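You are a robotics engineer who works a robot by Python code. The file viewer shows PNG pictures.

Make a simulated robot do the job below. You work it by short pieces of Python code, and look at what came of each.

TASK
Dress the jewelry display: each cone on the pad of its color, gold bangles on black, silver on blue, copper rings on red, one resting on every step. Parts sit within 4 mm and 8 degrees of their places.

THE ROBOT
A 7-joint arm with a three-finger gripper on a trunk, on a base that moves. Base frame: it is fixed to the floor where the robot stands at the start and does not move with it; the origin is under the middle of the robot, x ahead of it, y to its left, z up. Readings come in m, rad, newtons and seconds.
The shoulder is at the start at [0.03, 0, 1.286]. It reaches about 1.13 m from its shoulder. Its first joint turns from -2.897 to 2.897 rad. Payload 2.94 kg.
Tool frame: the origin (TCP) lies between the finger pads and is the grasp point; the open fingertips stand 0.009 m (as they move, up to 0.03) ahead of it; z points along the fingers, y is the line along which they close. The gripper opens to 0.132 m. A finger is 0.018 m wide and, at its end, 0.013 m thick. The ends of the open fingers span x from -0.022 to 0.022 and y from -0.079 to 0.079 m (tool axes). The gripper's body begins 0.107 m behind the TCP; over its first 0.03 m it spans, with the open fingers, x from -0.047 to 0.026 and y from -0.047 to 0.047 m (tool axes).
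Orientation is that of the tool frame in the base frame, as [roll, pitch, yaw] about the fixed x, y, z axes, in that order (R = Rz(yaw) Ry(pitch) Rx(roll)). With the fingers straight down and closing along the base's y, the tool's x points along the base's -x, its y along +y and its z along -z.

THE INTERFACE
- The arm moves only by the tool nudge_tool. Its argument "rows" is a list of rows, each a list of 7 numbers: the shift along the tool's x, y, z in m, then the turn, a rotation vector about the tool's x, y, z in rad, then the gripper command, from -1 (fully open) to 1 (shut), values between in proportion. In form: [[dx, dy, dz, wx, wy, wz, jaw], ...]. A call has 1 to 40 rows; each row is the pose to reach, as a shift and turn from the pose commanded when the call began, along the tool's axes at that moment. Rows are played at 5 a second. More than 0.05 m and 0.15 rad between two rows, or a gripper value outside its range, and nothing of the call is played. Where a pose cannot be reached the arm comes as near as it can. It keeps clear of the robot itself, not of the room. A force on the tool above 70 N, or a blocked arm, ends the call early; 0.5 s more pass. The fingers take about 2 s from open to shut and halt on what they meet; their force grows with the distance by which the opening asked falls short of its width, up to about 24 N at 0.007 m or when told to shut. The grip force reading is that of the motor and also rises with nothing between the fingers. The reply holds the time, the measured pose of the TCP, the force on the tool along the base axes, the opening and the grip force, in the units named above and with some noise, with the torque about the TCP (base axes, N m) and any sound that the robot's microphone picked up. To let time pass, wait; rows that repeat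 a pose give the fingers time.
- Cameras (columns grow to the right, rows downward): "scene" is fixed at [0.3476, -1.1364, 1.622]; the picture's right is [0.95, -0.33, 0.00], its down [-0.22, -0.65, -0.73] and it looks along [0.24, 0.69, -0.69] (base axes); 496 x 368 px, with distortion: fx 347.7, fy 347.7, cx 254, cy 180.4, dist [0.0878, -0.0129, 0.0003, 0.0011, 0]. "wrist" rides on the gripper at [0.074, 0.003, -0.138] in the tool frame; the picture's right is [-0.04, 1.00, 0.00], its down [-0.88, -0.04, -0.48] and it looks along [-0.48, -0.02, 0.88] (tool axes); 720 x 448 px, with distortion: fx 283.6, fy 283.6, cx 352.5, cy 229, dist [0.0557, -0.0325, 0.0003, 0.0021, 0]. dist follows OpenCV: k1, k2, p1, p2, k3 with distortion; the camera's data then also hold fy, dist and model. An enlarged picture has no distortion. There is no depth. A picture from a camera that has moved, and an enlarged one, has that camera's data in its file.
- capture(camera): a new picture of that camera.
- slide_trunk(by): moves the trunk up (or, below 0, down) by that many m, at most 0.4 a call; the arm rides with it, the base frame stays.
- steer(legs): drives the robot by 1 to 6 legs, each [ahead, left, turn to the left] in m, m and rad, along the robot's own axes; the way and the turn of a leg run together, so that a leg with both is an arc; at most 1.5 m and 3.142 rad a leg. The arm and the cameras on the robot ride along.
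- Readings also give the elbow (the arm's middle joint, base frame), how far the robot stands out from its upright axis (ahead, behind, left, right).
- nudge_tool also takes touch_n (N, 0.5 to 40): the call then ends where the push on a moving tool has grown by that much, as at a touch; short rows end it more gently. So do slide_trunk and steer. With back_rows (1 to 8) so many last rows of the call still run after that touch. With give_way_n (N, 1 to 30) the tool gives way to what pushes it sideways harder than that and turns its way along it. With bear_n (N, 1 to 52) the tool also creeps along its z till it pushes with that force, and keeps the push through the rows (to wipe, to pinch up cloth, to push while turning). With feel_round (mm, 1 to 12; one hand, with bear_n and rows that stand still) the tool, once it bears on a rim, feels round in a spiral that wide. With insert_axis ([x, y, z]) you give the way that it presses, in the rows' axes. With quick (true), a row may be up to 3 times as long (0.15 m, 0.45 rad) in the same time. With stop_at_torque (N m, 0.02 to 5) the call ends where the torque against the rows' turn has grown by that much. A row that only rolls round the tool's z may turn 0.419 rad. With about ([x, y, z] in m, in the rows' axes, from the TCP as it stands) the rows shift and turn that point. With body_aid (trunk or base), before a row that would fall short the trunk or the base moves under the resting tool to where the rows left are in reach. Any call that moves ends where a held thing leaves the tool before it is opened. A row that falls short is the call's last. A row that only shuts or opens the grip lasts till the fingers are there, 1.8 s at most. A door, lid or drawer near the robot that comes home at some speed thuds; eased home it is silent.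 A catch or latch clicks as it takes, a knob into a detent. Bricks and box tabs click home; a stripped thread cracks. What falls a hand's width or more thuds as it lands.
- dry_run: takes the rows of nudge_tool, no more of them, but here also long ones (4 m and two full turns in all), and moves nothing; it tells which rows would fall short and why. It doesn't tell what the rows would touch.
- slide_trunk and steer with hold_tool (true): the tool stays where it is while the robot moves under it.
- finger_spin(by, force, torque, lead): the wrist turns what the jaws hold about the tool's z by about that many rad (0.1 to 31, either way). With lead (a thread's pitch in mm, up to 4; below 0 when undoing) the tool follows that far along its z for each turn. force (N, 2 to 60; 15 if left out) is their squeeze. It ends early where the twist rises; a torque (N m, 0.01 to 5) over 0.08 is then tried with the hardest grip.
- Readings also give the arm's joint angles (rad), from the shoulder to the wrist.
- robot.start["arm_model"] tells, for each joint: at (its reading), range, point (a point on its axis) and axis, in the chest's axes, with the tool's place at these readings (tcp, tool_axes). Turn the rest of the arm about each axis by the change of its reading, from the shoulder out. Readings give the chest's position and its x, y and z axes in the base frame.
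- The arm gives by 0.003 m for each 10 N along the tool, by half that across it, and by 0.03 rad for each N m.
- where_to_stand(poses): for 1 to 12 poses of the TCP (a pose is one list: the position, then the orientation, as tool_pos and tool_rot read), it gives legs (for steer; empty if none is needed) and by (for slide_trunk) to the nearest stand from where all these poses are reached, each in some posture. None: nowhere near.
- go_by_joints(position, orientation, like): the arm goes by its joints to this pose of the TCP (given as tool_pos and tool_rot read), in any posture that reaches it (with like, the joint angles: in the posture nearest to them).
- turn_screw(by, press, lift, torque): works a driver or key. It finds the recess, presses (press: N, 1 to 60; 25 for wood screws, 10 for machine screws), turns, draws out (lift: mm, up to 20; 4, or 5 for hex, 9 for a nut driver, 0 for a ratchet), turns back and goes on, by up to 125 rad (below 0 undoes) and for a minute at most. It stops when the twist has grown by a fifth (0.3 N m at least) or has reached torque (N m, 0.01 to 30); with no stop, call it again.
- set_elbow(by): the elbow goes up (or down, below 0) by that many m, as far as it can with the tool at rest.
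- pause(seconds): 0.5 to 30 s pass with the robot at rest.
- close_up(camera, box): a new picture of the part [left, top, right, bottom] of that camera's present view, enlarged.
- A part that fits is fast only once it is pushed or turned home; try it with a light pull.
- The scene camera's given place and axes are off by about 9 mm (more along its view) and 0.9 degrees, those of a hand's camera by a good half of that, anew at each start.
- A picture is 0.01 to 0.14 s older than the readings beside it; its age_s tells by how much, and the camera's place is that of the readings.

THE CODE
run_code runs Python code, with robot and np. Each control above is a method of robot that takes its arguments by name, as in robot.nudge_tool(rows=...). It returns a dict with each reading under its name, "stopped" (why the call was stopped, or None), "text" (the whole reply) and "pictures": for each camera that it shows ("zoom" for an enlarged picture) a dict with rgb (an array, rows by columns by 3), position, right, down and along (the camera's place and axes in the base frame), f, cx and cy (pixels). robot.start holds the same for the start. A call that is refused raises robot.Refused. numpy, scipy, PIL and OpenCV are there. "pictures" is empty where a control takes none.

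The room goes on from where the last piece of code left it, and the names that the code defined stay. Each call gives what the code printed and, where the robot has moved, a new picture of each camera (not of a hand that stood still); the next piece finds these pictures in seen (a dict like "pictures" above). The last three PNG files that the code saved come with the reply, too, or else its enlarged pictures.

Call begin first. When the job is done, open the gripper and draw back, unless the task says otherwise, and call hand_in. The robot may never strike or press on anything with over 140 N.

Request:
begin()

```text
The code runs in /workdir/runs/start0.
t: 0.0
tool_pos: [0.2713, -0.4175, 1.168]
tool_rot: [3.141, -0.003, 3.141]
ft_force: [-0.4, 0.1, -0.5]
wrist_torque: [0.01, -0.01, 0.01]
grip_width: 0.1321
finger_force: 0.1
joint angles: [1.049, 0.049, 0.424, 1.85, 0.0, 0.819, -1.049]
elbow: [0.1041, -0.1309, 1.6886]
trunk travel left (down, up): [-0.35, 0.19]
robot x, y, heading: [0.0005, 0.0002, 0.003]
stands out: [0.334, 0.27, 0.27, 0.506]
chest position: [0.0033, -0.0023, 1.2853]
chest axes: [[1.0, 0.0, -0.0021], [0.0, 1.0, 0.0019], [0.0021, -0.0019, 1.0]]
at 0 s; pictures: scene, wrist
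```

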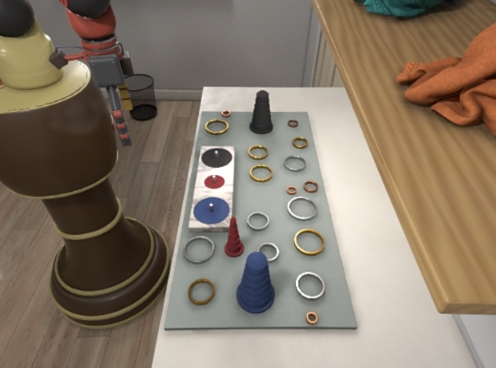

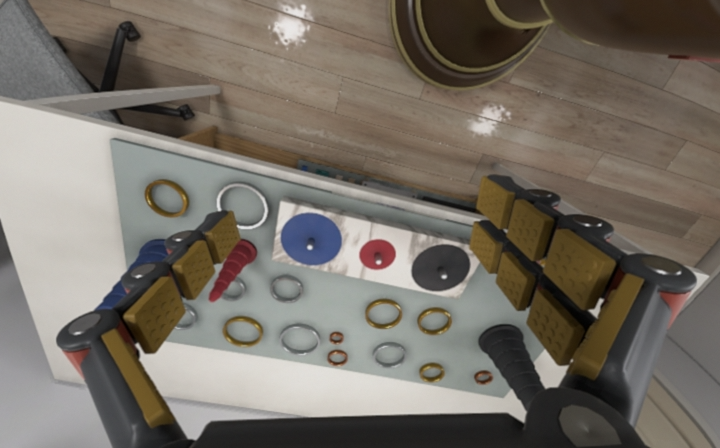

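```python
import pprint
print({k:(v if k not in('pictures',) else None) for k,v in robot.start.items()})
for k,v in robot.start['pictures'].items():
    print(k,{a:b for a,b in v.items() if a!='rgb'})
from PIL import Image
r=robot.close_up(camera='scene',box=[160,80,360,210]); Image.fromarray(r['pictures']['zoom']['rgb']).save('a.png')
print({a:b for a,b in r['pictures']['zoom'].items() if a!='rgb'}, r['pictures']['zoom']['rgb'].shape)
r=robot.close_up(camera='scene',box=[160,190,360,340]); Image.fromarray(r['pictures']['zoom']['rgb']).save('b.png')
r=robot.close_up(camera='wrist',box=[260,180,530,400]); Image.fromarray(r['pictures']['zoom']['rgb']).save('c.png')
```

```text
{'stopped': None, 'text': 't: 0.0\ntool_pos: [0.2713, -0.4175, 1.168]\ntool_rot: [3.141, -0.003, 3.141]\nft_force: [-0.4, 0.1, -0.5]\nwrist_torque: [0.01, -0.01, 0.01]\ngrip_width: 0.1321\nfinger_force: 0.1\njoint angles: [1.049, 0.049, 0.424, 1.85, 0.0, 0.819, -1.049]\nelbow: [0.1041, -0.1309, 1.6886]\ntrunk travel left (down, up): [-0.35, 0.19]\nrobot x, y, heading: [0.0005, 0.0002, 0.003]\nstands out: [0.334, 0.27, 0.27, 0.506]\nchest position: [0.0033, -0.0023, 1.2853]\nchest axes: [[1.0, 0.0, -0.0021], [0.0, 1.0, 0.0019], [0.0021, -0.0019, 1.0]]', 't': 0.0, 'tool_pos': [0.2713, -0.4175, 1.168], 'tool_rot': [3.141, -0.003, 3.141], 'ft_force': [-0.4, 0.1, -0.5], 'wrist_torque': [0.01, -0.01, 0.01], 'grip_width': 0.1321, 'finger_force': 0.1, 'joint angles': [1.049, 0.049, 0.424, 1.85, 0.0, 0.819, -1.049], 'elbow': [0.1041, -0.1309, 1.6886], 'trunk travel left (down, up)': [-0.35, 0.19], 'robot x, y, heading': [0.0005, 0.0002, 0.003], 'stands out': [0.334, 0.27, 0.27, 0.506], 'chest position': [0.0033, -0.0023, 1.2853], 'chest axes': [[1.0, 0.0, -0.0021], [0.0, 1.0, 0.0019], [0.0021, -0.0019, 1.0]],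 'pictures': None, 'arm_model': {'at': [1.04842, 0.04817, 0.42394, 1.85005, 0.00052, 0.81804, -1.04894], 'range': [[-2.86234, 2.86234], [-1.46608, 2.05949], [-0.45379, 1.65806], [0.03491, 2.56563], [-2.86234, 2.86234], [-2.00713, 2.00713], [-3.00197, 3.00197]], 'point': [[0.0276, 0.0021, -0.1769], [0.0272, 0.0025, 0.0011], [0.0321, -0.0064, 0.2245], [0.1009, -0.1263, 0.4051], [0.1634, -0.2347, 0.3457], [0.2662, -0.4128, 0.1546], [0.2664, -0.413, 0.0846]], 'axis': [[0.0021, -0.0019, -1.0], [0.8666, 0.499, 0.0009], [0.8666, 0.499, 0.0009], [0.8666, 0.499, 0.0009], [0.3661, -0.6346, -0.6806], [0.8668, 0.4986, 0.0013], [0.0032, -0.0029, -1.0]], 'slides': [False, False, False, False, False, False, False], 'tcp': [0.267, -0.4136, -0.1134], 'tool_axes': [[-1.0, -0.0001, -0.0032], [-0.0001, 1.0, -0.0029], [0.0032, -0.0029, -1.0]]}}
scene {'position': array([ 0.3476, -1.1364,  1.622 ]), 'right': array([ 0.9451, -0.3269,  0.    ]), 'down': array([-0.2248, -0.6499, -0.726 ]), 'along': array([ 0.2373,  0.6861, -0.6877]), 'f': 347.7, 'cx': 254.0, 'cy': 180.4, 'fy': 347.7, 'dist': array([ 0.0878, -0.0129,  0.0003,  0.0011,  0.    ]), 'model': 'radial', 'age_s': 0.106}
wrist {'position': array([ 0.198, -0.415,  1.305]), 'right': array([0.0426, 0.9991, 0.0011]), 'down': array([ 0.8795, -0.038 ,  0.4744]), 'along': array([ 0.4741, -0.0193, -0.8802]), 'f': 283.6, 'cx': 352.5, 'cy': 229.0, 'fy': 283.6, 'dist': array([ 0.0557, -0.0325,  0.0003,  0.0021,  0.    ]), 'model': 'radial', 'age_s': 0.051}
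{'position': array([ 0.3476, -1.1364,  1.622 ]), 'right': array([ 0.9451, -0.3269,  0.    ]), 'down': array([-0.2248, -0.6499, -0.726 ]), 'along': array([ 0.2373,  0.6861, -0.6877]), 'f': 869.1, 'cx': 233.5, 'cy': 272.0, 'age_s': 0.106} (369, 496, 3)
at 0 s; pictures: a.png, b.png, c.png
```

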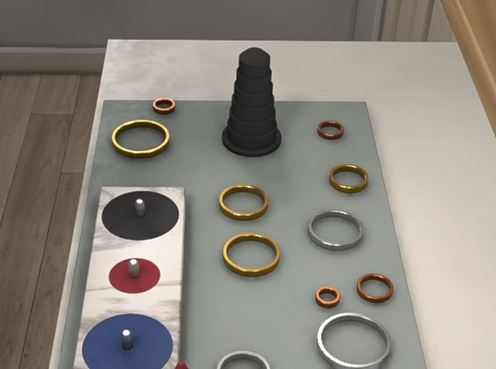

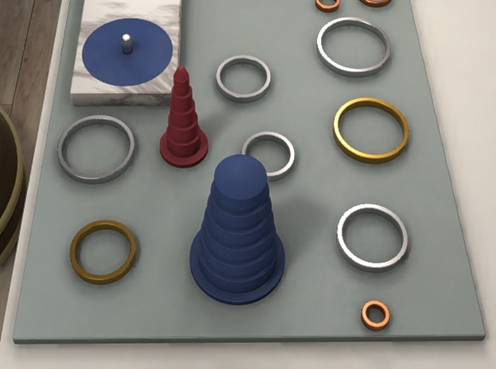

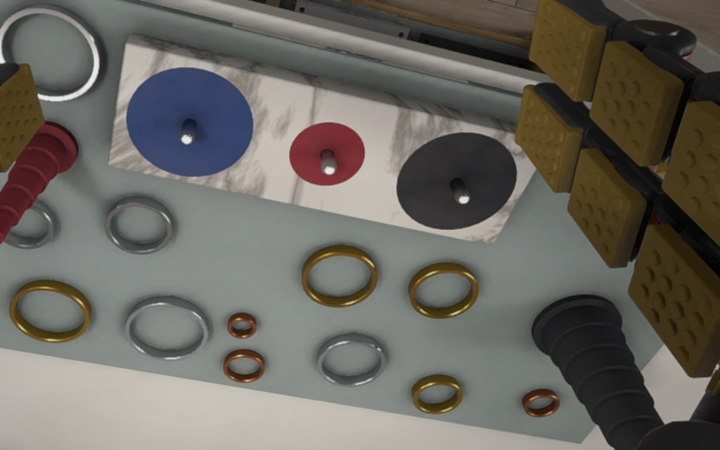

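```python
import cv2, time
from scipy.spatial.transform import Rotation as Rot
np.set_printoptions(precision=4,suppress=True,linewidth=150)
def camR(c): return np.array([c['right'],c['down'],c['along']],float).T
def Kof(c): return np.array([[c['f'],0,c['cx']],[0,c.get('fy',c['f']),c['cy']],[0,0,1.]])
def ray(c,uv):
    uv=np.atleast_2d(np.array(uv,float))
    d=np.array(c.get('dist',np.zeros(5)),float)
    n=cv2.undistortPointsIter(uv.reshape(-1,1,2),Kof(c),d,None,None,(3,50,1e-9)).reshape(-1,2)
    v=np.c_[n,np.ones(len(n))]@camR(c).T
    return v/np.linalg.norm(v,axis=1)[:,None]
def proj(c,P):
    P=np.atleast_2d(np.array(P,float))
    q=(P-c['position'])@camR(c)
    d=np.array(c.get('dist',np.zeros(5)),float)
    return cv2.projectPoints(q.reshape(-1,1,3),np.zeros(3),np.zeros(3),Kof(c),d)[0].reshape(-1,2)
def onz(c,uv,z):
    v=ray(c,uv); p=np.array(c['position'])
    return p+v*((z-p[2])/v[:,2])[:,None]
def tri(obs):
    A=np.zeros((3,3));b=np.zeros(3)
    for c,uv in obs:
        v=ray(c,uv)[0];M=np.eye(3)-np.outer(v,v);A+=M;b+=M@c['position']
    X=np.linalg.solve(A,b)
    return X,[np.linalg.norm(np.cross(X-c['position'],ray(c,uv)[0])) for c,uv in obs]
S0=robot.start['pictures']['scene'];W0=robot.start['pictures']['wrist']
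for n,a,b in [('pegblue',(211.5,205.5),(310,246)),('pegred',(214.5,178),(378,260)),('pegblack',(216.5,153),(441,273)),('gold',(261,173),(383,313)),('gold2',(257.5,152),(434,320)),('cu',(293,123),(483,377)),('gold3',(201,291),(166,197)),('gold4',(309,241),(242,331)),('redtip',(233.5,217),(211,299)),('matc',(165,328),(112,140))]:
    print(n,tri([(S0,a),(W0,b)]))
Image.fromarray(S0['rgb']).resize((1488,1104),Image.LANCZOS).save('a.png')
```

```text
pegblue (array([ 0.4432, -0.4919,  0.9147]), [np.float64(0.006156156958423365), np.float64(0.006156156958423282)])
pegred (array([ 0.4801, -0.3807,  0.9076]), [np.float64(0.00603169428225301), np.float64(0.006031694282252675)])
pegblack (array([ 0.5148, -0.2697,  0.9067]), [np.float64(0.008128630408123496), np.float64(0.008128630408123476)])
gold (array([ 0.6347, -0.3684,  0.8725]), [np.float64(0.004533707904343503), np.float64(0.004533707904343549)])
gold2 (array([ 0.6611, -0.2612,  0.8696]), [np.float64(0.004633927945604657), np.float64(0.004633927945604614)])
cu (array([ 0.8531, -0.1292,  0.8637]), [np.float64(0.0014976686345329268), np.float64(0.0014976686345329)])
gold3 (array([ 0.3608, -0.712 ,  0.8857]), [np.float64(0.006185956523666285), np.float64(0.00618595652366631)])
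gold4 (array([ 0.6604, -0.6636,  0.8815]), [np.float64(0.0031244942462766785), np.float64(0.0031244942462768607)])
redtip (array([ 0.4708, -0.6225,  1.0004]), [np.float64(0.005844764459500573), np.float64(0.005844764459500527)])
matc (array([ 0.2725, -0.7632,  0.878 ]), [np.float64(0.004777487604495276), np.float64(0.004777487604495278)])
at 0 s; pictures: a.png
```

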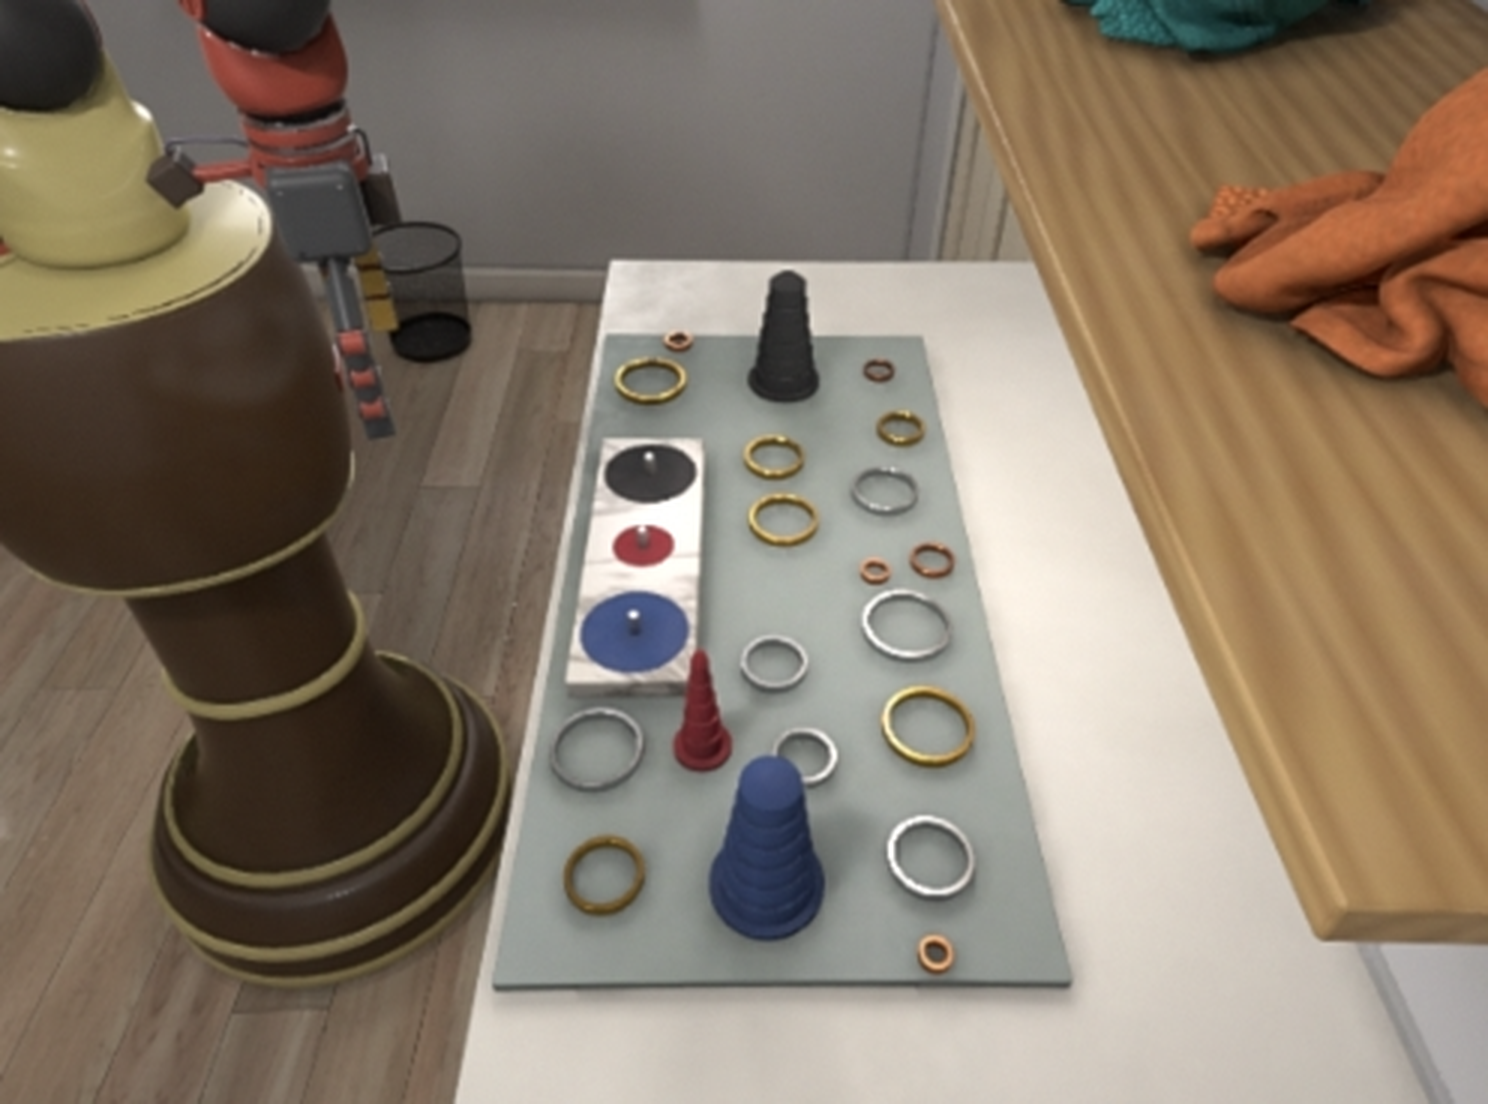

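```python
ST={'last':robot.start,'jaw':-1.0}
def Rof(r): return Rot.from_euler('xyz',r['tool_rot']).as_matrix()
ST['p']=np.array(robot.start['tool_pos']);ST['R']=Rof(robot.start)
def Rdown(yaw,tilt=0.0):
    # yaw 0: tool x=-X, y=+Y.  tilt>0: fingers swing outward (toward -x tool)
    return Rot.from_euler('z',yaw).as_matrix()@np.diag([-1.,1,-1])@Rot.from_euler('y',-tilt).as_matrix()
def jaw_of(w): return float(np.clip(1-2*w/0.132,-1,1))
def brief(r):
    print('t',r['t'],'pos',r['tool_pos'],'rot',r['tool_rot'],'F',r['ft_force'],'T',r['wrist_torque'],'w',r['grip_width'],'ff',r['finger_force'],'stop',r['stopped'])
def mkrows(way,step=0.04,astep=0.12):
    p0,R0=ST['p'],ST['R'];rows=[];pp,RR,jj=p0,R0,ST['jaw']
    for (p,R,j) in way:
        p=pp if p is None else np.array(p,float); R=RR if R is None else R; j=jj if j is None else j
        rv=Rot.from_matrix(RR.T@R).as_rotvec()
        n=max(1,int(np.ceil(max(np.linalg.norm(p-pp)/step,np.linalg.norm(rv)/astep))))
        for i in range(1,n+1):
            s=i/n; q=pp+(p-pp)*s; Q=RR@Rot.from_rotvec(rv*s).as_matrix()
            rows.append((q,Q,j))
        pp,RR,jj=p,R,j
    return rows
def torel(rows):
    p0,R0=ST['p'],ST['R']
    return [[*map(float,R0.T@(q-p0)),*map(float,Rot.from_matrix(R0.T@Q).as_rotvec()),float(j)] for q,Q,j in rows]
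def play(rows,quiet=False,**kw):
    while rows:
        k=min(len(rows),40)
        while k>1 and max(np.linalg.norm(Rot.from_matrix(ST['R'].T@Q).as_rotvec()) for q,Q,j in rows[:k])>2.0: k-=1
        ch,rows=rows[:k],rows[k:]
        r=robot.nudge_tool(rows=torel(ch),**kw)
        ST['last']=r;ST['jaw']=ch[-1][2]
        err=np.linalg.norm(np.array(r['tool_pos'])-ch[-1][0])
        if r['stopped'] or err>0.008:
            ST['p']=np.array(r['tool_pos']);ST['R']=Rof(r)
            print('!!',r['stopped'],'err',round(err,4)); brief(r); 
            ST['bad']=True
            return r
        ST['p'],ST['R']=ch[-1][0],ch[-1][1]
    ST['bad']=False
    if not quiet: brief(r)
    return r
def go(p=None,R=None,j=None,step=0.04,astep=0.12,**kw): return play(mkrows([(p,R,j)],step,astep),**kw)
TY=np.radians(-19.0)
U=np.array([np.cos(TY),np.sin(TY),0]);V=np.array([-np.sin(TY),np.cos(TY),0]);Z=np.array([0,0,1.])
def uvz(u,v,z): return U*u+V*v+Z*z
def touv(P): P=np.array(P); return np.stack([P@U,P@V,P@Z],-1)
def save(c,n,s=1):
    im=Image.fromarray(c['rgb'] if isinstance(c,dict) else c)
    if s!=1: im=im.resize((int(im.width*s),int(im.height*s)),Image.LANCZOS)
    im.save(n)
def cap(cam='wrist'):
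    r=robot.capture(camera=cam); c=r['pictures'][cam]; c['tp']=np.array(r.get('tool_pos',ST['last']['tool_pos'])); c['tR']=Rof(r if 'tool_rot' in r else ST['last']); return c
print(Rdown(TY,0.7)[:,2])
rows=mkrows([([0.33,-0.47,1.2],Rdown(TY,0.7),-1)])
print(robot.dry_run(rows=torel(rows))['text'])
r=play(rows)
print(r['text'])
W1=cap()
```

```text
[ 0.6091 -0.2097 -0.7648]
every row is in reach
t 2.7 pos [0.3297, -0.4678, 1.2019] rot [3.135, 0.705, 2.804] F [-0.9, 0.1, 1.0] T [0.04, 0.03, -0.01] w 0.1321 ff 0.1 stop None
t: 2.7
tool_pos: [0.3297, -0.4678, 1.2019]
tool_rot: [3.135, 0.705, 2.804]
ft_force: [-0.9, 0.1, 1.0]
wrist_torque: [0.04, 0.03, -0.01]
grip_width: 0.1321
finger_force: 0.1
joint angles: [1.258, -0.14, 0.668, 1.857, 1.141, 0.609, -1.85]
elbow: [0.0639, -0.1118, 1.6785]
joints allow a turn about the tool's z of: [4.887, -1.396]
trunk travel left (down, up): [-0.35, 0.19]
robot x, y, heading: [0.0005, 0.0002, 0.003]
stands out: [0.376, 0.27, 0.27, 0.547]
chest position: [0.0016, -0.002, 1.2856]
chest axes: [[1.0, 0.0, -0.0016], [0.0, 1.0, 0.0017], [0.0016, -0.0017, 1.0]]
at 3 s; pictures: scene, wrist
```

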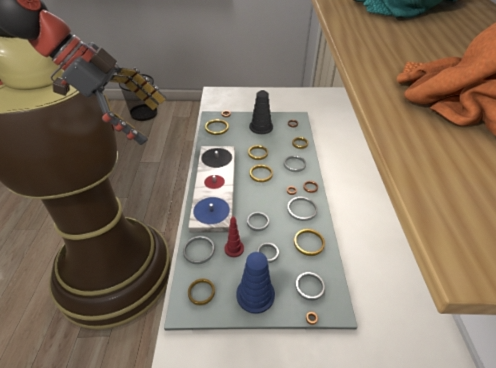

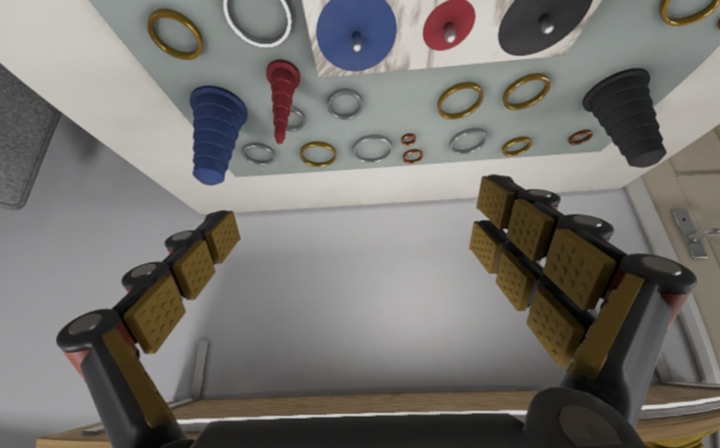

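```python
print(touv(W1['position']),touv(S0['position']))
for n,uv in [('shelf back',(350,394)),('shelf front',(350,416)),('counter back',(350,206))]:
    print(n,touv(ray(W1,uv)))
for uv in [(440,312),(313,0),(380,170),(441,303)]:
    d=touv(ray(S0,uv))[0]; print(uv,d, d[0]/-d[2])
def int2(c1,uv1,c2,uv2):
    a=touv(c1['position'])[[0,2]];b=touv(c2['position'])[[0,2]]
    d1=touv(ray(c1,uv1))[0][[0,2]];d2=touv(ray(c2,uv2))[0][[0,2]]
    t=np.linalg.solve(np.c_[d1,-d2],b-a);return a+d1*t[0]
print(int2(W1,(350,416),S0,(380,170)))
print(touv(onz(S0,[(165,328),(357,327),(201,112),(307,112),(203,87),(345,87)],0.875)))
r=robot.close_up(camera='wrist',box=[180,330,560,448]); save(r['pictures']['zoom'],'a.png')
r=robot.close_up(camera='wrist',box=[160,50,330,200]); save(r['pictures']['zoom'],'b.png')
r=robot.close_up(camera='wrist',box=[560,50,700,180]); save(r['pictures']['zoom'],'c.png')
```

```text
[ 0.3165 -0.3323  1.2586] [ 0.6986 -0.9613  1.622 ]
shelf back [[ 0.9879 -0.0469  0.1476]]
shelf front [[ 0.9784 -0.0482  0.2011]]
counter back [[ 0.8988 -0.0261 -0.4375]]
(440, 312) [ 0.4371  0.4003 -0.8054] 0.5427357647679008
(313, 0) [ 0.1473  0.948  -0.2822] 0.5219335980485051
(380, 170) [ 0.3379  0.7019 -0.627 ] 0.5389074096711455
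(441, 303) [ 0.4422  0.4167 -0.7943] 0.5567238226185367
[0.8369 1.3655]
[[ 0.5095 -0.6292  0.875 ]
 [ 0.9182 -0.6268  0.875 ]
 [ 0.4925  0.2173  0.875 ]
 [ 0.9077  0.2164  0.875 ]
 [ 0.4803  0.4137  0.875 ]
 [ 1.0905  0.4091  0.875 ]]
at 3 s; pictures: a.png, b.png, c.png
```

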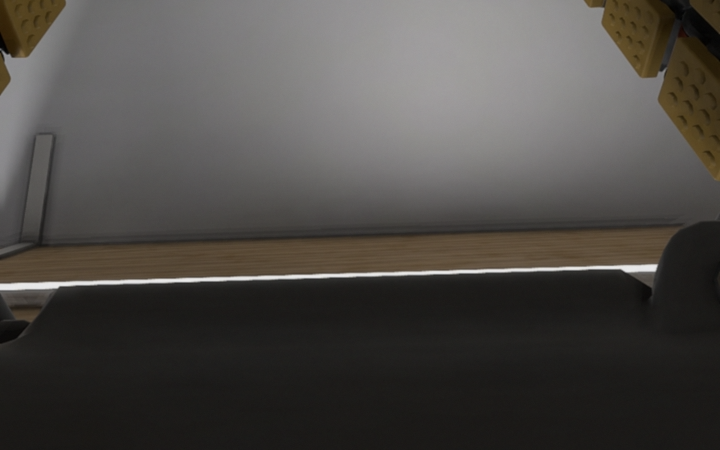

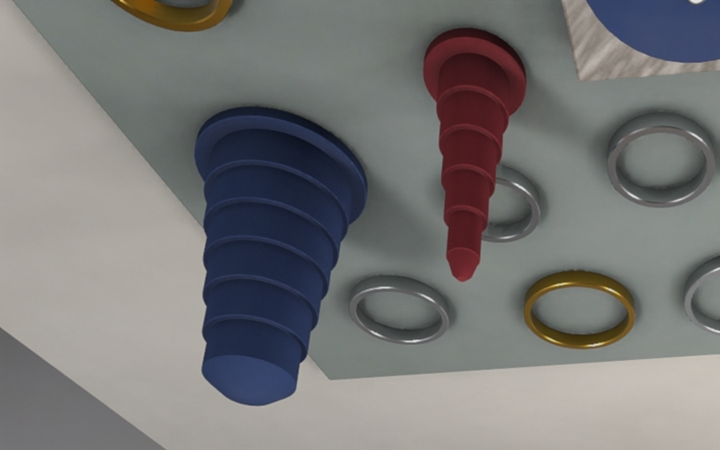

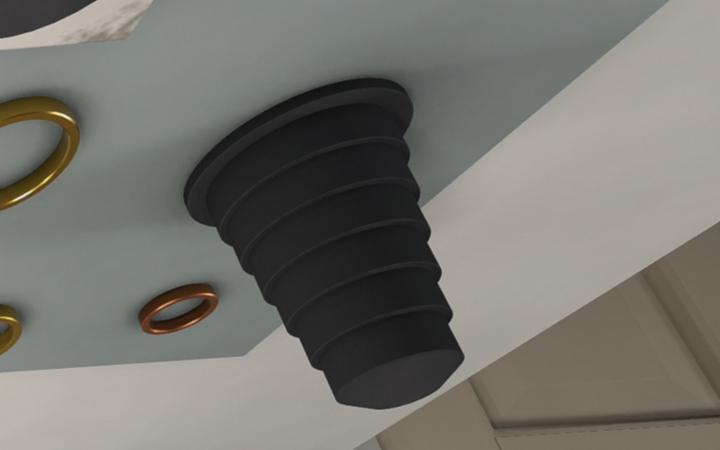

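```python
print('leg foot',touv(onz(W0,[(220,90)],0)),'chair',touv(onz(W0,[(130,30),(188,112)],0.03)),'box',touv(onz(W0,[(215,127),(300,162),(470,205)],0.25)))
print('base edge',touv(onz(W0,[(450,88),(392,20)],0.03)))
ringsS={'g1':(217,127),'g2':(257.5,152),'g3':(261,173),'g4':(300,143),'g5':(309,241),'g6':(201,291),'s1':(295,163),'s2':(302,208),'s3':(258,220),'s4':(268,252),'s5':(198,249),'s6':(310,286),'c1':(226,113),'c2':(293,123),'c3':(292,190),'c4':(311,186),'c5':(312,318)}
for k,uv in ringsS.items(): print(k,touv(onz(S0,uv,0.882))[0])
def pose6(p,R): return [*map(float,p),*map(float,Rot.from_matrix(R).as_euler('xyz'))]
P=[pose6(onz(S0,ringsS[k],0.882)[0]+[0,0,0.02],Rdown(TY)) for k in ['c1','c2','c5','g6','s6','c4']]+[pose6(uvz(0.57,-0.2,1.1),Rdown(TY+np.pi/2))]
print(robot.where_to_stand(poses=P)['text'])
r=go([0.3,-0.42,1.17],Rdown(TY))
```

```text
leg foot [[ 0.5325 -0.8293  0.    ]] chair [[ 0.4206 -1.1478  0.03  ]
 [ 0.6489 -0.9376  0.03  ]] box [[ 0.6155 -0.7423  0.25  ]
 [ 0.6504 -0.434   0.25  ]
 [ 0.6287  0.2547  0.25  ]]
base edge [[ 0.26    0.0586  0.03  ]
 [ 0.1206 -0.2393  0.03  ]]
g1 [0.5638 0.106  0.882 ]
g2 [ 0.7117 -0.0404  0.882 ]
g3 [ 0.7219 -0.1461  0.882 ]
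g4 [0.86   0.0089 0.882 ]
g5 [ 0.8425 -0.4096  0.882 ]
g6 [ 0.5772 -0.5496  0.882 ]
s1 [ 0.8335 -0.0978  0.882 ]
s2 [ 0.8363 -0.2946  0.882 ]
s3 [ 0.7105 -0.339   0.882 ]
s4 [ 0.7348 -0.444   0.882 ]
s5 [ 0.5565 -0.4343  0.882 ]
s6 [ 0.8293 -0.5373  0.882 ]
c1 [0.5917 0.1997 0.882 ]
c2 [0.8456 0.1312 0.882 ]
c3 [ 0.8138 -0.2222  0.882 ]
c4 [ 0.8726 -0.2051  0.882 ]
c5 [ 0.8242 -0.6122  0.882 ]
legs: [[0.15, -0.3, 0.0]]
by: 0.0
t 4.3 pos [0.299, -0.4171, 1.1729] rot [-3.139, 0.003, 2.813] F [0.8, 0.1, 0.4] T [-0.01, -0.03, 0.0] w 0.1321 ff 0.0 stop None
at 4 s; pictures: scene, wrist
```

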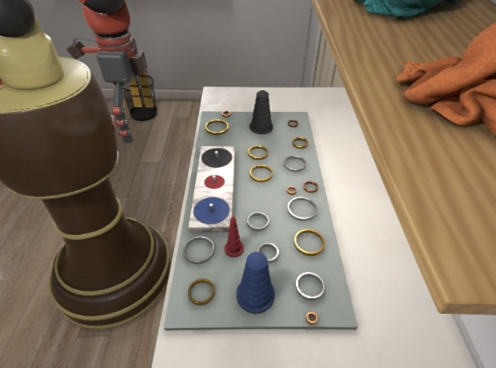

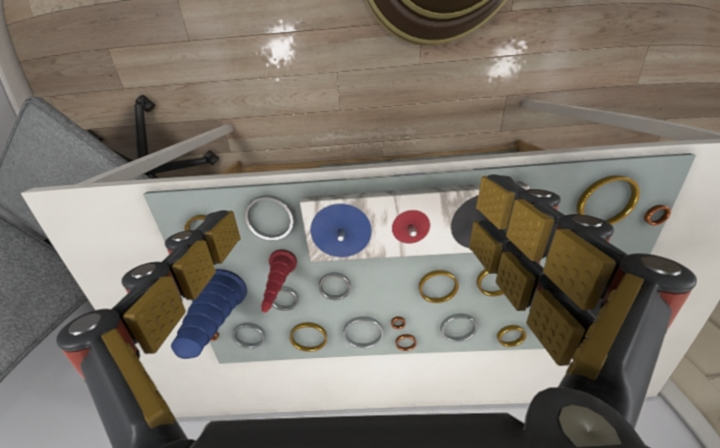

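```python
r=robot.steer(legs=[[0,0,float(TY)],[0.135,-0.2,0]]); print(r['text'])
ST['last']=r;ST['p']=np.array(r['tool_pos']);ST['R']=Rof(r)
print(touv([*r['robot x, y, heading'][:2],0]))
for k,(u,v) in {'c5':(0.824,-0.612),'c2':(0.85,0.13),'c1':(0.59,0.2),'pad':(0.57,-0.2)}.items():
    for yaw in (0,np.pi/2,-np.pi/2):
        rows=[(uvz(u,v,0.9),Rdown(TY+yaw),-1)]
        print(k,yaw,robot.dry_run(rows=torel(rows))['text'])
```

```text
t: 7.5
tool_pos: [0.2174, -0.7227, 1.1719]
tool_rot: [3.14, -0.002, 2.475]
ft_force: [-0.1, 0.1, 0.1]
wrist_torque: [-0.02, 0.02, 0.0]
grip_width: 0.1321
finger_force: 0.0
joint angles: [1.002, 0.105, 0.354, 1.852, 0.002, 0.829, -0.672]
elbow: [0.1358, -0.3943, 1.6887]
trunk travel left (down, up): [-0.35, 0.19]
robot x, y, heading: [0.0689, -0.2281, -0.334]
stands out: [0.362, 0.293, 0.27, 0.504]
chest position: [0.0723, -0.2347, 1.2847]
chest axes: [[0.945, -0.3271, -0.003], [0.3271, 0.945, 0.003], [0.0018, -0.0038, 1.0]]
[ 0.1394 -0.1932  0.    ]
c5 0 every row is in reach
c5 1.5707963267948966 every row is in reach
c5 -1.5707963267948966 every row is in reach
c2 0 every row is in reach
c2 1.5707963267948966 every row is in reach
c2 -1.5707963267948966 every row is in reach
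c1 0 every row is in reach
c1 1.5707963267948966 every row is in reach
c1 -1.5707963267948966 every row is in reach
pad 0 every row is in reach
pad 1.5707963267948966 every row is in reach
pad -1.5707963267948966 every row is in reach
at 8 s; pictures: scene, wrist
```

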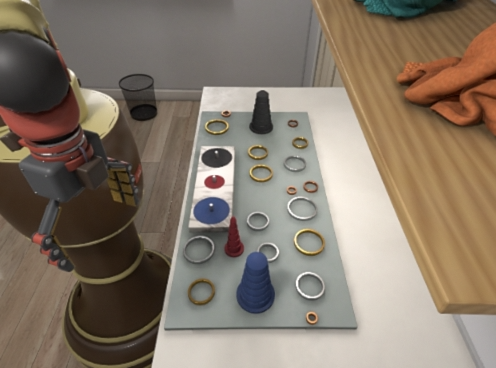

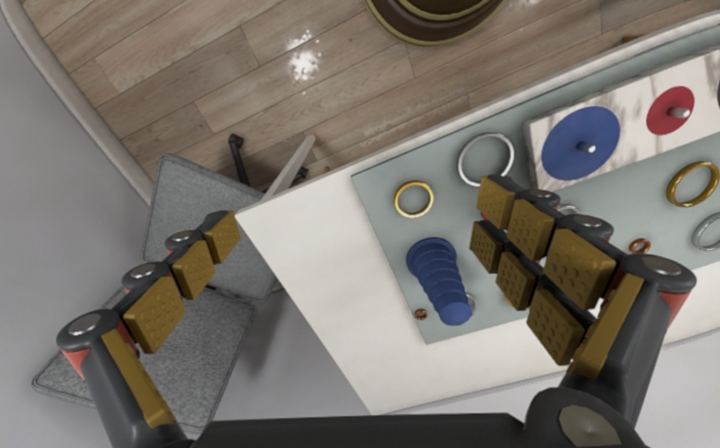

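```python
r=go(uvz(0.6,-0.56,1.16),Rdown(TY-np.pi/2)); print(r['joint angles'],r['elbow'])
def setjaw(w,n=1,quiet=True,**kw):
    j=jaw_of(w) if w is not None else 1.0
    return play([(ST['p'],ST['R'],j)]*n,quiet=quiet,**kw)
def zoom(cam,box):
    r=robot.close_up(camera=cam,box=[int(round(b)) for b in box]); c=r['pictures']['zoom']; return c
c0=proj(S0,ST['p']+[0,0,0.05])[0];print(c0)
ims=[];wims=[];FW={}
for w in (0.132,0.09,0.06,0.03,0.012):
    r=setjaw(w,2); print(w,r['grip_width'],r['finger_force'],r['tool_pos'])
    c=zoom('scene',[c0[0]-90,c0[1]-70,c0[0]+90,c0[1]+64]); im=c['rgb'].copy()
    for dz in (0,0.01,0.02,0.03):
        q=proj(c,ST['p']-[0,0,dz])[0]; cv2.circle(im,(int(q[0]),int(q[1])),2,(0,255,0),-1)
    ims.append(im[:368]); FW[w]=(c,cap()); wims.append(FW[w][1]['rgb'])
save(np.vstack([np.hstack(ims[:3]),np.hstack(ims[3:]+[ims[0]*0])]),'a.png')
save(np.vstack([np.hstack(wims[1:3]),np.hstack(wims[3:])]),'b.png')
```

```text
t 11.1 pos [0.384, -0.7264, 1.1598] rot [3.14, -0.001, 1.24] F [-0.5, 0.4, -0.5] T [0.0, 0.01, 0.0] w 0.1321 ff 0.1 stop None
[0.709, 0.255, 0.339, 1.677, 0.002, 0.866, 0.857] [0.2085, -0.424, 1.663]
[193.838  194.4927]
0.132 0.1321 0.1 [0.3842, -0.7263, 1.1598]
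0.09 0.0897 0.2 [0.3835, -0.7242, 1.1605]
0.06 0.0598 0.1 [0.3836, -0.7244, 1.1607]
0.03 0.0296 0.0 [0.3851, -0.7238, 1.1594]
0.012 0.0114 0.2 [0.3851, -0.7247, 1.1595]
at 17 s; pictures: scene, wrist, a.png, b.png
```

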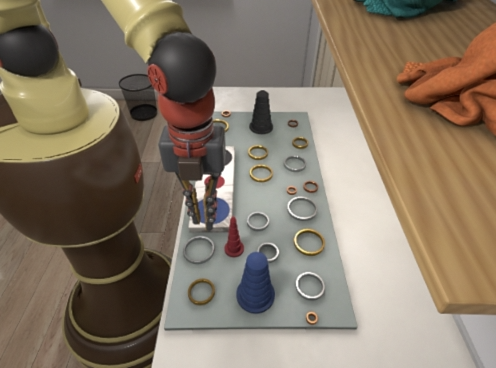

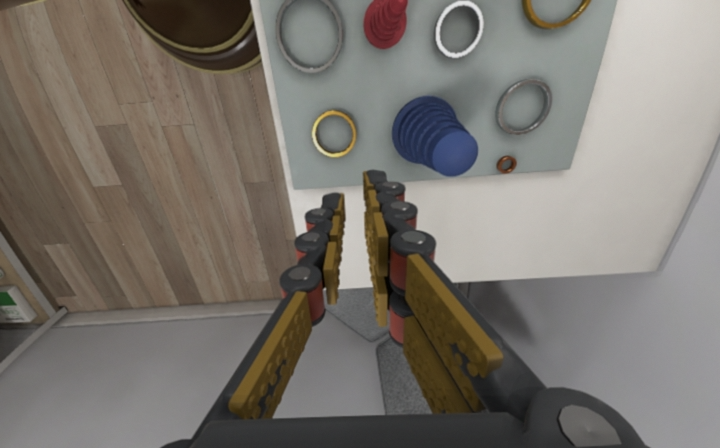

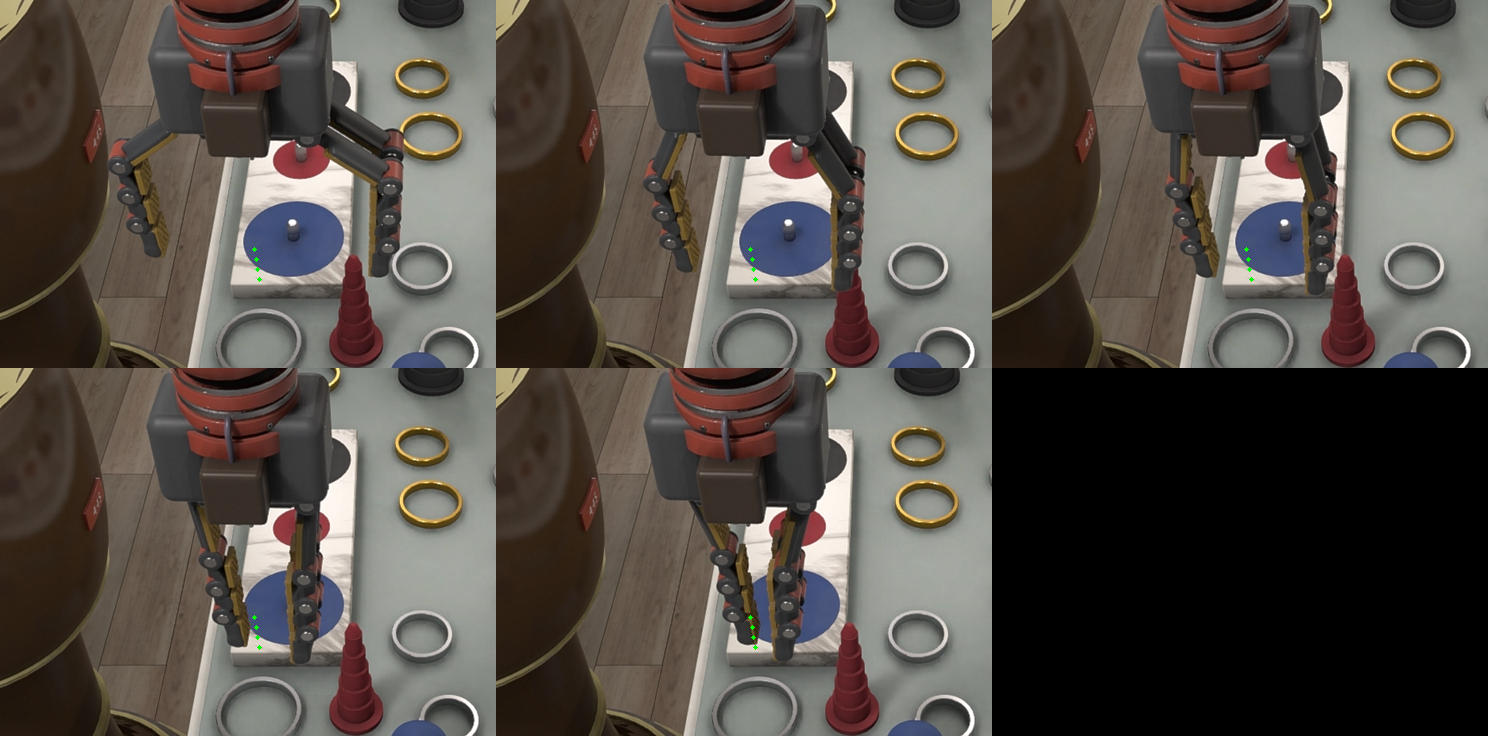

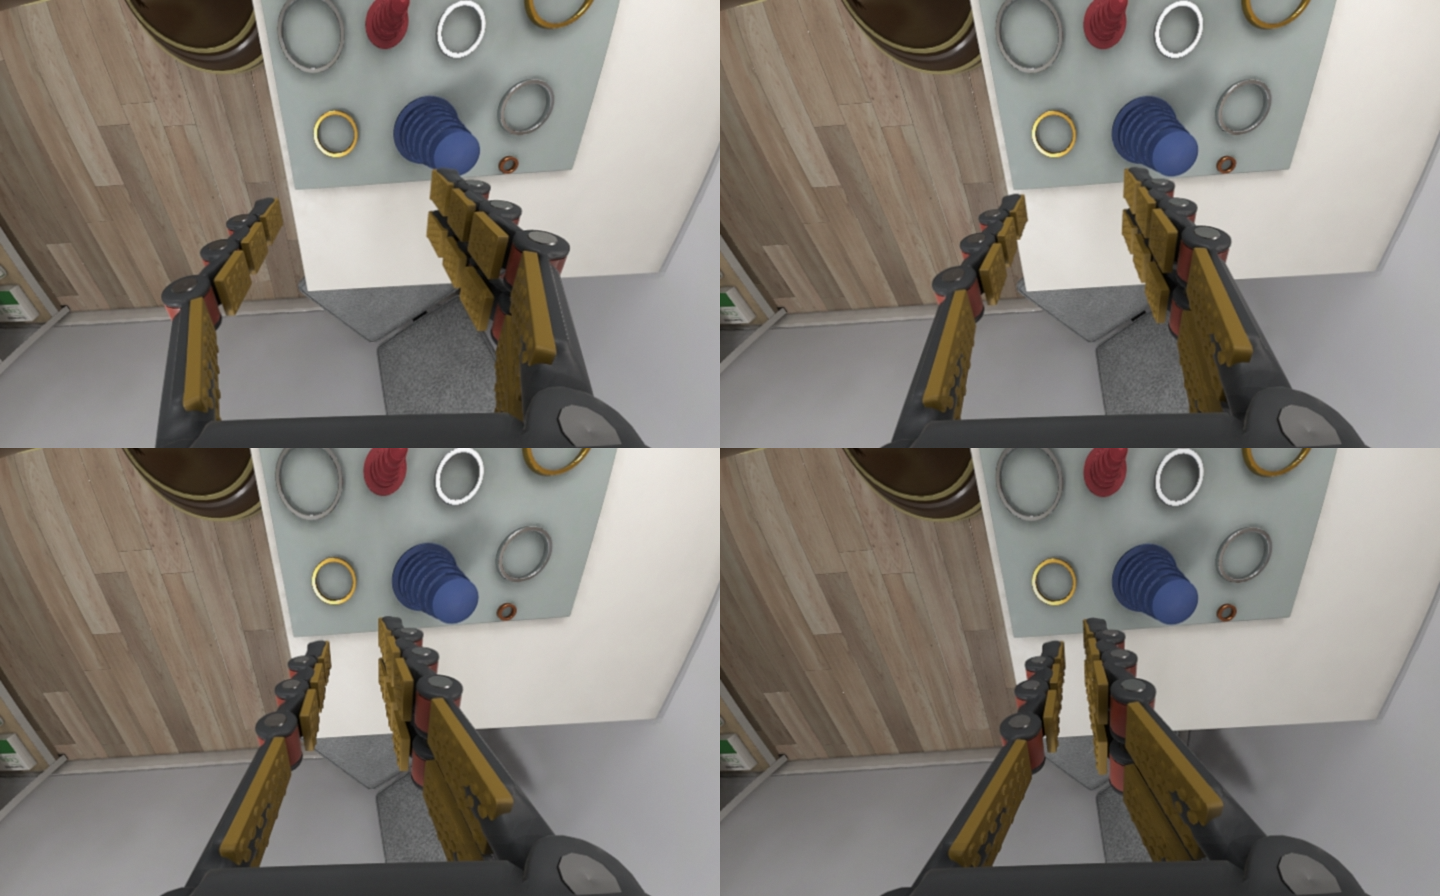

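```python
r=robot.capture(camera='wrist'); print(r.keys()); print(r['text'])
r=robot.close_up(camera='wrist',box=[300,100,480,212]); print(r.keys(), r['text']); print({a:b for a,b in r['pictures']['zoom'].items() if a!='rgb'})
r=go(uvz(0.62,-0.2,1.09),Rdown(TY),-1)
print(touv(ST['p']),ST['p'])
for i in range(6):
    r=robot.pause(seconds=0.5); print(r['tool_pos'],r['tool_rot'],r['chest position'],r['ft_force'],r['robot x, y, heading'])
print(r['text'])
```

```text
dict_keys(['stopped', 'text', 'taken', 'pictures'])
taken
dict_keys(['stopped', 'text', '4.04 times; it has an f, cx and cy of its own', 'pictures']) 4.04 times; it has an f, cx and cy of its own
{'position': array([ 0.4101, -0.6551,  1.2973]), 'right': array([ 0.9317, -0.3633,  0.003 ]), 'down': array([-0.321 , -0.8194,  0.475 ]), 'along': array([-0.1701, -0.4435, -0.88  ]), 'f': 1145.2, 'cx': 211.6, 'cy': 516.5, 'age_s': 0.053}
t 20.4 pos [0.5188, -0.3896, 1.0918] rot [-3.134, -0.001, 2.811] F [-0.7, 0.9, -0.1] T [-0.04, -0.03, 0.0] w 0.1323 ff 0.0 stop None
[ 0.62 -0.2   1.09] [ 0.5211 -0.391   1.09  ]
[0.5186, -0.3896, 1.0919] [-3.134, 0.0, 2.811] [0.0753, -0.2295, 1.2858] [0.2, 0.9, 0.6] [0.0687, -0.2279, -0.334]
[0.5186, -0.3897, 1.0919] [-3.134, 0.0, 2.811] [0.0753, -0.2296, 1.2858] [-0.2, 0.2, -0.2] [0.0687, -0.2279, -0.334]
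[0.5186, -0.3897, 1.0919] [-3.134, 0.0, 2.811] [0.0753, -0.2296, 1.2858] [0.1, 1.0, 0.7] [0.0687, -0.2279, -0.334]
[0.5186, -0.3897, 1.0919] [-3.134, 0.0, 2.811] [0.0753, -0.2296, 1.2858] [0.5, -0.3, 0.7] [0.0687, -0.2279, -0.334]
[0.5186, -0.3897, 1.0919] [-3.134, 0.0, 2.811] [0.0753, -0.2296, 1.2858] [0.8, -0.6, 0.5] [0.0687, -0.2279, -0.334]
[0.5186, -0.3897, 1.0919] [-3.134, 0.0, 2.811] [0.0753, -0.2296, 1.2858] [-0.3, 0.1, -0.1] [0.0687, -0.2279, -0.334]
t: 23.5
tool_pos: [0.5186, -0.3897, 1.0919]
tool_rot: [-3.134, 0.0, 2.811]
ft_force: [-0.3, 0.1, -0.1]
mean force: [0.22, -0.02, 0.11]
wrist_torque: [0.02, 0.02, 0.01]
grip_width: 0.1323
finger_force: 0.0
joint angles: [0.012, 0.075, 0.49, 1.965, -0.01, 0.607, -0.003]
elbow: [0.2595, -0.2964, 1.677]
trunk travel left (down, up): [-0.35, 0.19]
robot x, y, heading: [0.0687, -0.2279, -0.334]
stands out: [0.53, 0.293, 0.27, 0.27]
chest position: [0.0753, -0.2296, 1.2858]
chest axes: [[0.945, -0.3271, -0.0037], [0.3271, 0.945, -0.0009], [0.0038, -0.0004, 1.0]]
at 23 s; pictures: scene, wrist, 047_zoom.png
```

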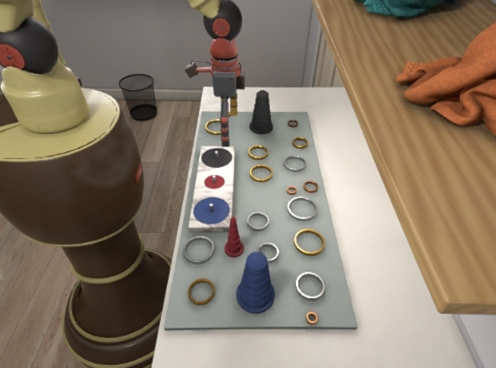

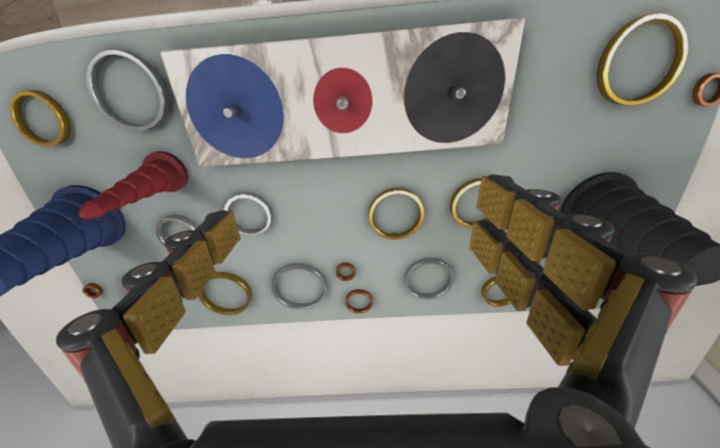

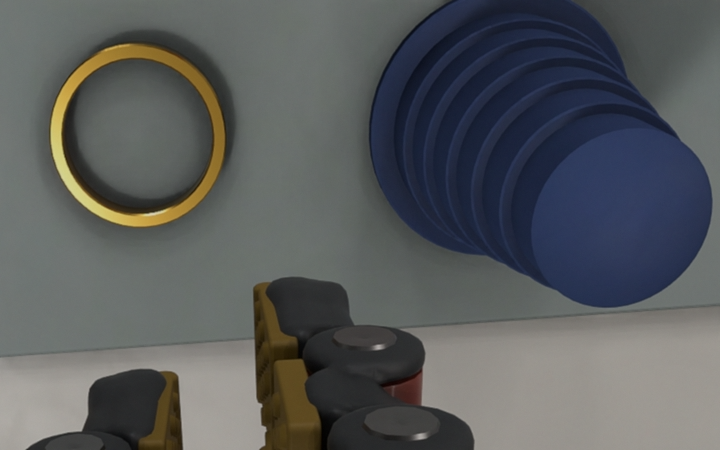

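```python
def sync(r): ST['last']=r;ST['p']=np.array(r['tool_pos']);ST['R']=Rof(r)
def play(rows,quiet=False,**kw):
    ST['bad']=False
    while rows:
        k=min(len(rows),40)
        while k>1 and max(np.linalg.norm(Rot.from_matrix(ST['R'].T@Q).as_rotvec()) for q,Q,j in rows[:k])>2.2: k-=1
        ch,rows=rows[:k],rows[k:]
        r=robot.nudge_tool(rows=torel(ch),**kw)
        ST['jaw']=ch[-1][2]; sync(r)
        err=np.linalg.norm(ST['p']-ch[-1][0])
        if r['stopped'] or (err>0.012 and 'touch_n' not in kw):
            ST['bad']=True
            if not (quiet and 'touch_n' in kw): print('!!',r['stopped'],'err',round(err,4)); brief(r)
            return r
    if not quiet: brief(r)
    return r
sync(r)
def zoom(cam,box):
    r=robot.close_up(camera=cam,box=[int(round(b)) for b in box]); c=r['pictures']['zoom']; c['tp']=ST['p'].copy();c['tR']=ST['R'].copy(); return c
def cap(cam='wrist'):
    c=robot.capture(camera=cam)['pictures'][cam]; c['tp']=ST['p'].copy();c['tR']=ST['R'].copy(); return c
def zoomat(c,P,rad,cam='wrist',minw=120):
    # enlarged view around 3D point P (radius rad), using full view c for the projection
    P=np.array(P,float)
    pts=P+rad*np.array([[1,0,0],[-1,0,0],[0,1,0],[0,-1,0],[.7,.7,0],[-.7,.7,0],[.7,-.7,0],[-.7,-.7,0]])
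    return zoompts(c,pts,cam,minw)
def zoompts(c,pts,cam='wrist',minw=120):
    q=proj(c,pts);H,W=c['rgb'].shape[:2]
    m=(q.max(0)+q.min(0))/2; s=q.max(0)-q.min(0)
    w=min(W,max(s[0],s[1]*W/H,minw if cam=='wrist' else 83));h=w*H/W
    x0=np.clip(m[0]-w/2,0,W-w);y0=np.clip(m[1]-h/2,0,H-h)
    return zoom(cam,[x0,y0,x0+w,y0+h])
c=cap()
PAD={k:onz(c,uv,0.895)[0] for k,uv in {'blue':(234,106),'red':(343,100),'black':(456,87)}.items()}
print({k:touv(v) for k,v in PAD.items()})
PR={'blue':0.05,'red':0.028,'black':0.048}
CAL=[]
def calview():
    r=robot.pause(seconds=0.5); sync(r)
    c=cap(); d={'full':c}
    for k in PAD:
        q=proj(c,PAD[k])[0]
        if 30<q[0]<690 and 25<q[1]<400: d[k]=zoomat(c,PAD[k],PR[k]*1.25)
    CAL.append(d)
calview()
for (u,v,z,yaw,t) in [(0.56,-0.2,1.06,0,0),(0.58,-0.26,1.18,0,0),(0.56,-0.15,1.1,0,0.3),(0.6,-0.12,1.08,0.8,0),(0.58,-0.16,1.08,1.57,0),(0.6,-0.06,1.15,1.57,0),(0.66,-0.2,1.12,2.3,0),(0.6,-0.25,1.08,-0.8,0),(0.58,-0.24,1.08,-1.57,0),(0.6,-0.33,1.15,-1.57,0),(0.62,-0.2,1.12,-2.2,0),(0.58,-0.2,1.1,0,-0.25)]:
    r=go(uvz(u,v,z),Rdown(TY+yaw,t),quiet=True) if abs(Rot.from_matrix(ST['R'].T@Rdown(TY+yaw,t)).magnitude())<2.9 and not(yaw==-0.8) else play(mkrows([(uvz(0.6,-0.2,1.12),Rdown(TY+0.7),None),(uvz(u,v,z),Rdown(TY+yaw,t),None)]),quiet=True)
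    if ST['bad']: break
    calview(); print(touv(ST['p']),r['joint angles'],list(CAL[-1]))
save(np.vstack([np.hstack([cv2.resize(d['full']['rgb'],(360,224)) for d in (CAL+CAL)[i*4:i*4+4]]) for i in range(4)]),'a.png')
save(CAL[1]['red'],'b.png')
```

```text
{'blue': array([ 0.5687, -0.3265,  0.895 ]), 'red': array([ 0.5673, -0.2095,  0.895 ]), 'black': array([ 0.5609, -0.0923,  0.895 ])}
[ 0.5615 -0.2015  1.0604] [0.024, 0.009, 0.557, 2.091, 0.003, 0.483, -0.03] ['full', 'blue', 'red', 'black']
[ 0.579  -0.26    1.1758] [0.161, -0.093, 0.408, 2.04, 0.005, 0.784, -0.168] ['full', 'blue', 'red', 'black']
[ 0.5609 -0.1503  1.103 ] [-0.138, -0.229, 0.607, 2.251, -0.225, 0.215, 0.351] ['full', 'blue', 'red', 'black']
[ 0.5983 -0.1173  1.0788] [-0.175, 0.084, 0.49, 2.007, 0.007, 0.56, -0.635] ['full', 'red', 'black']
[ 0.58   -0.1607  1.0819] [-0.077, 0.031, 0.508, 2.061, 0.007, 0.538, -1.508] ['full', 'red', 'black']
[ 0.6036 -0.059   1.1473] [-0.304, 0.026, 0.415, 1.965, 0.002, 0.73, -1.267] ['full', 'black']
[ 0.6577 -0.2016  1.1222] [0.017, 0.124, 0.433, 1.876, 0.002, 0.709, -2.321] ['full', 'blue', 'red', 'black']
[ 0.6002 -0.2487  1.0799] [0.133, 0.059, 0.527, 1.99, 0.01, 0.562, 0.663] ['full', 'blue', 'red']
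[ 0.5803 -0.2409  1.0801] [0.115, 0.017, 0.539, 2.037, -0.003, 0.548, 1.459] ['full', 'blue', 'red']
[ 0.5991 -0.3286  1.1466] [0.305, 0.002, 0.45, 1.958, -0.002, 0.724, 1.262] ['full', 'blue', 'red']
[ 0.619  -0.201   1.1201] [0.021, 0.03, 0.483, 1.957, 0.01, 0.663, 2.176] ['full', 'blue', 'red', 'black']
[ 0.5799 -0.201   1.0998] [0.021, 0.119, 0.501, 1.883, 0.002, 0.883, -0.019] ['full', 'blue', 'red', 'black']
at 59 s; pictures: scene, wrist, a.png, b.png
```

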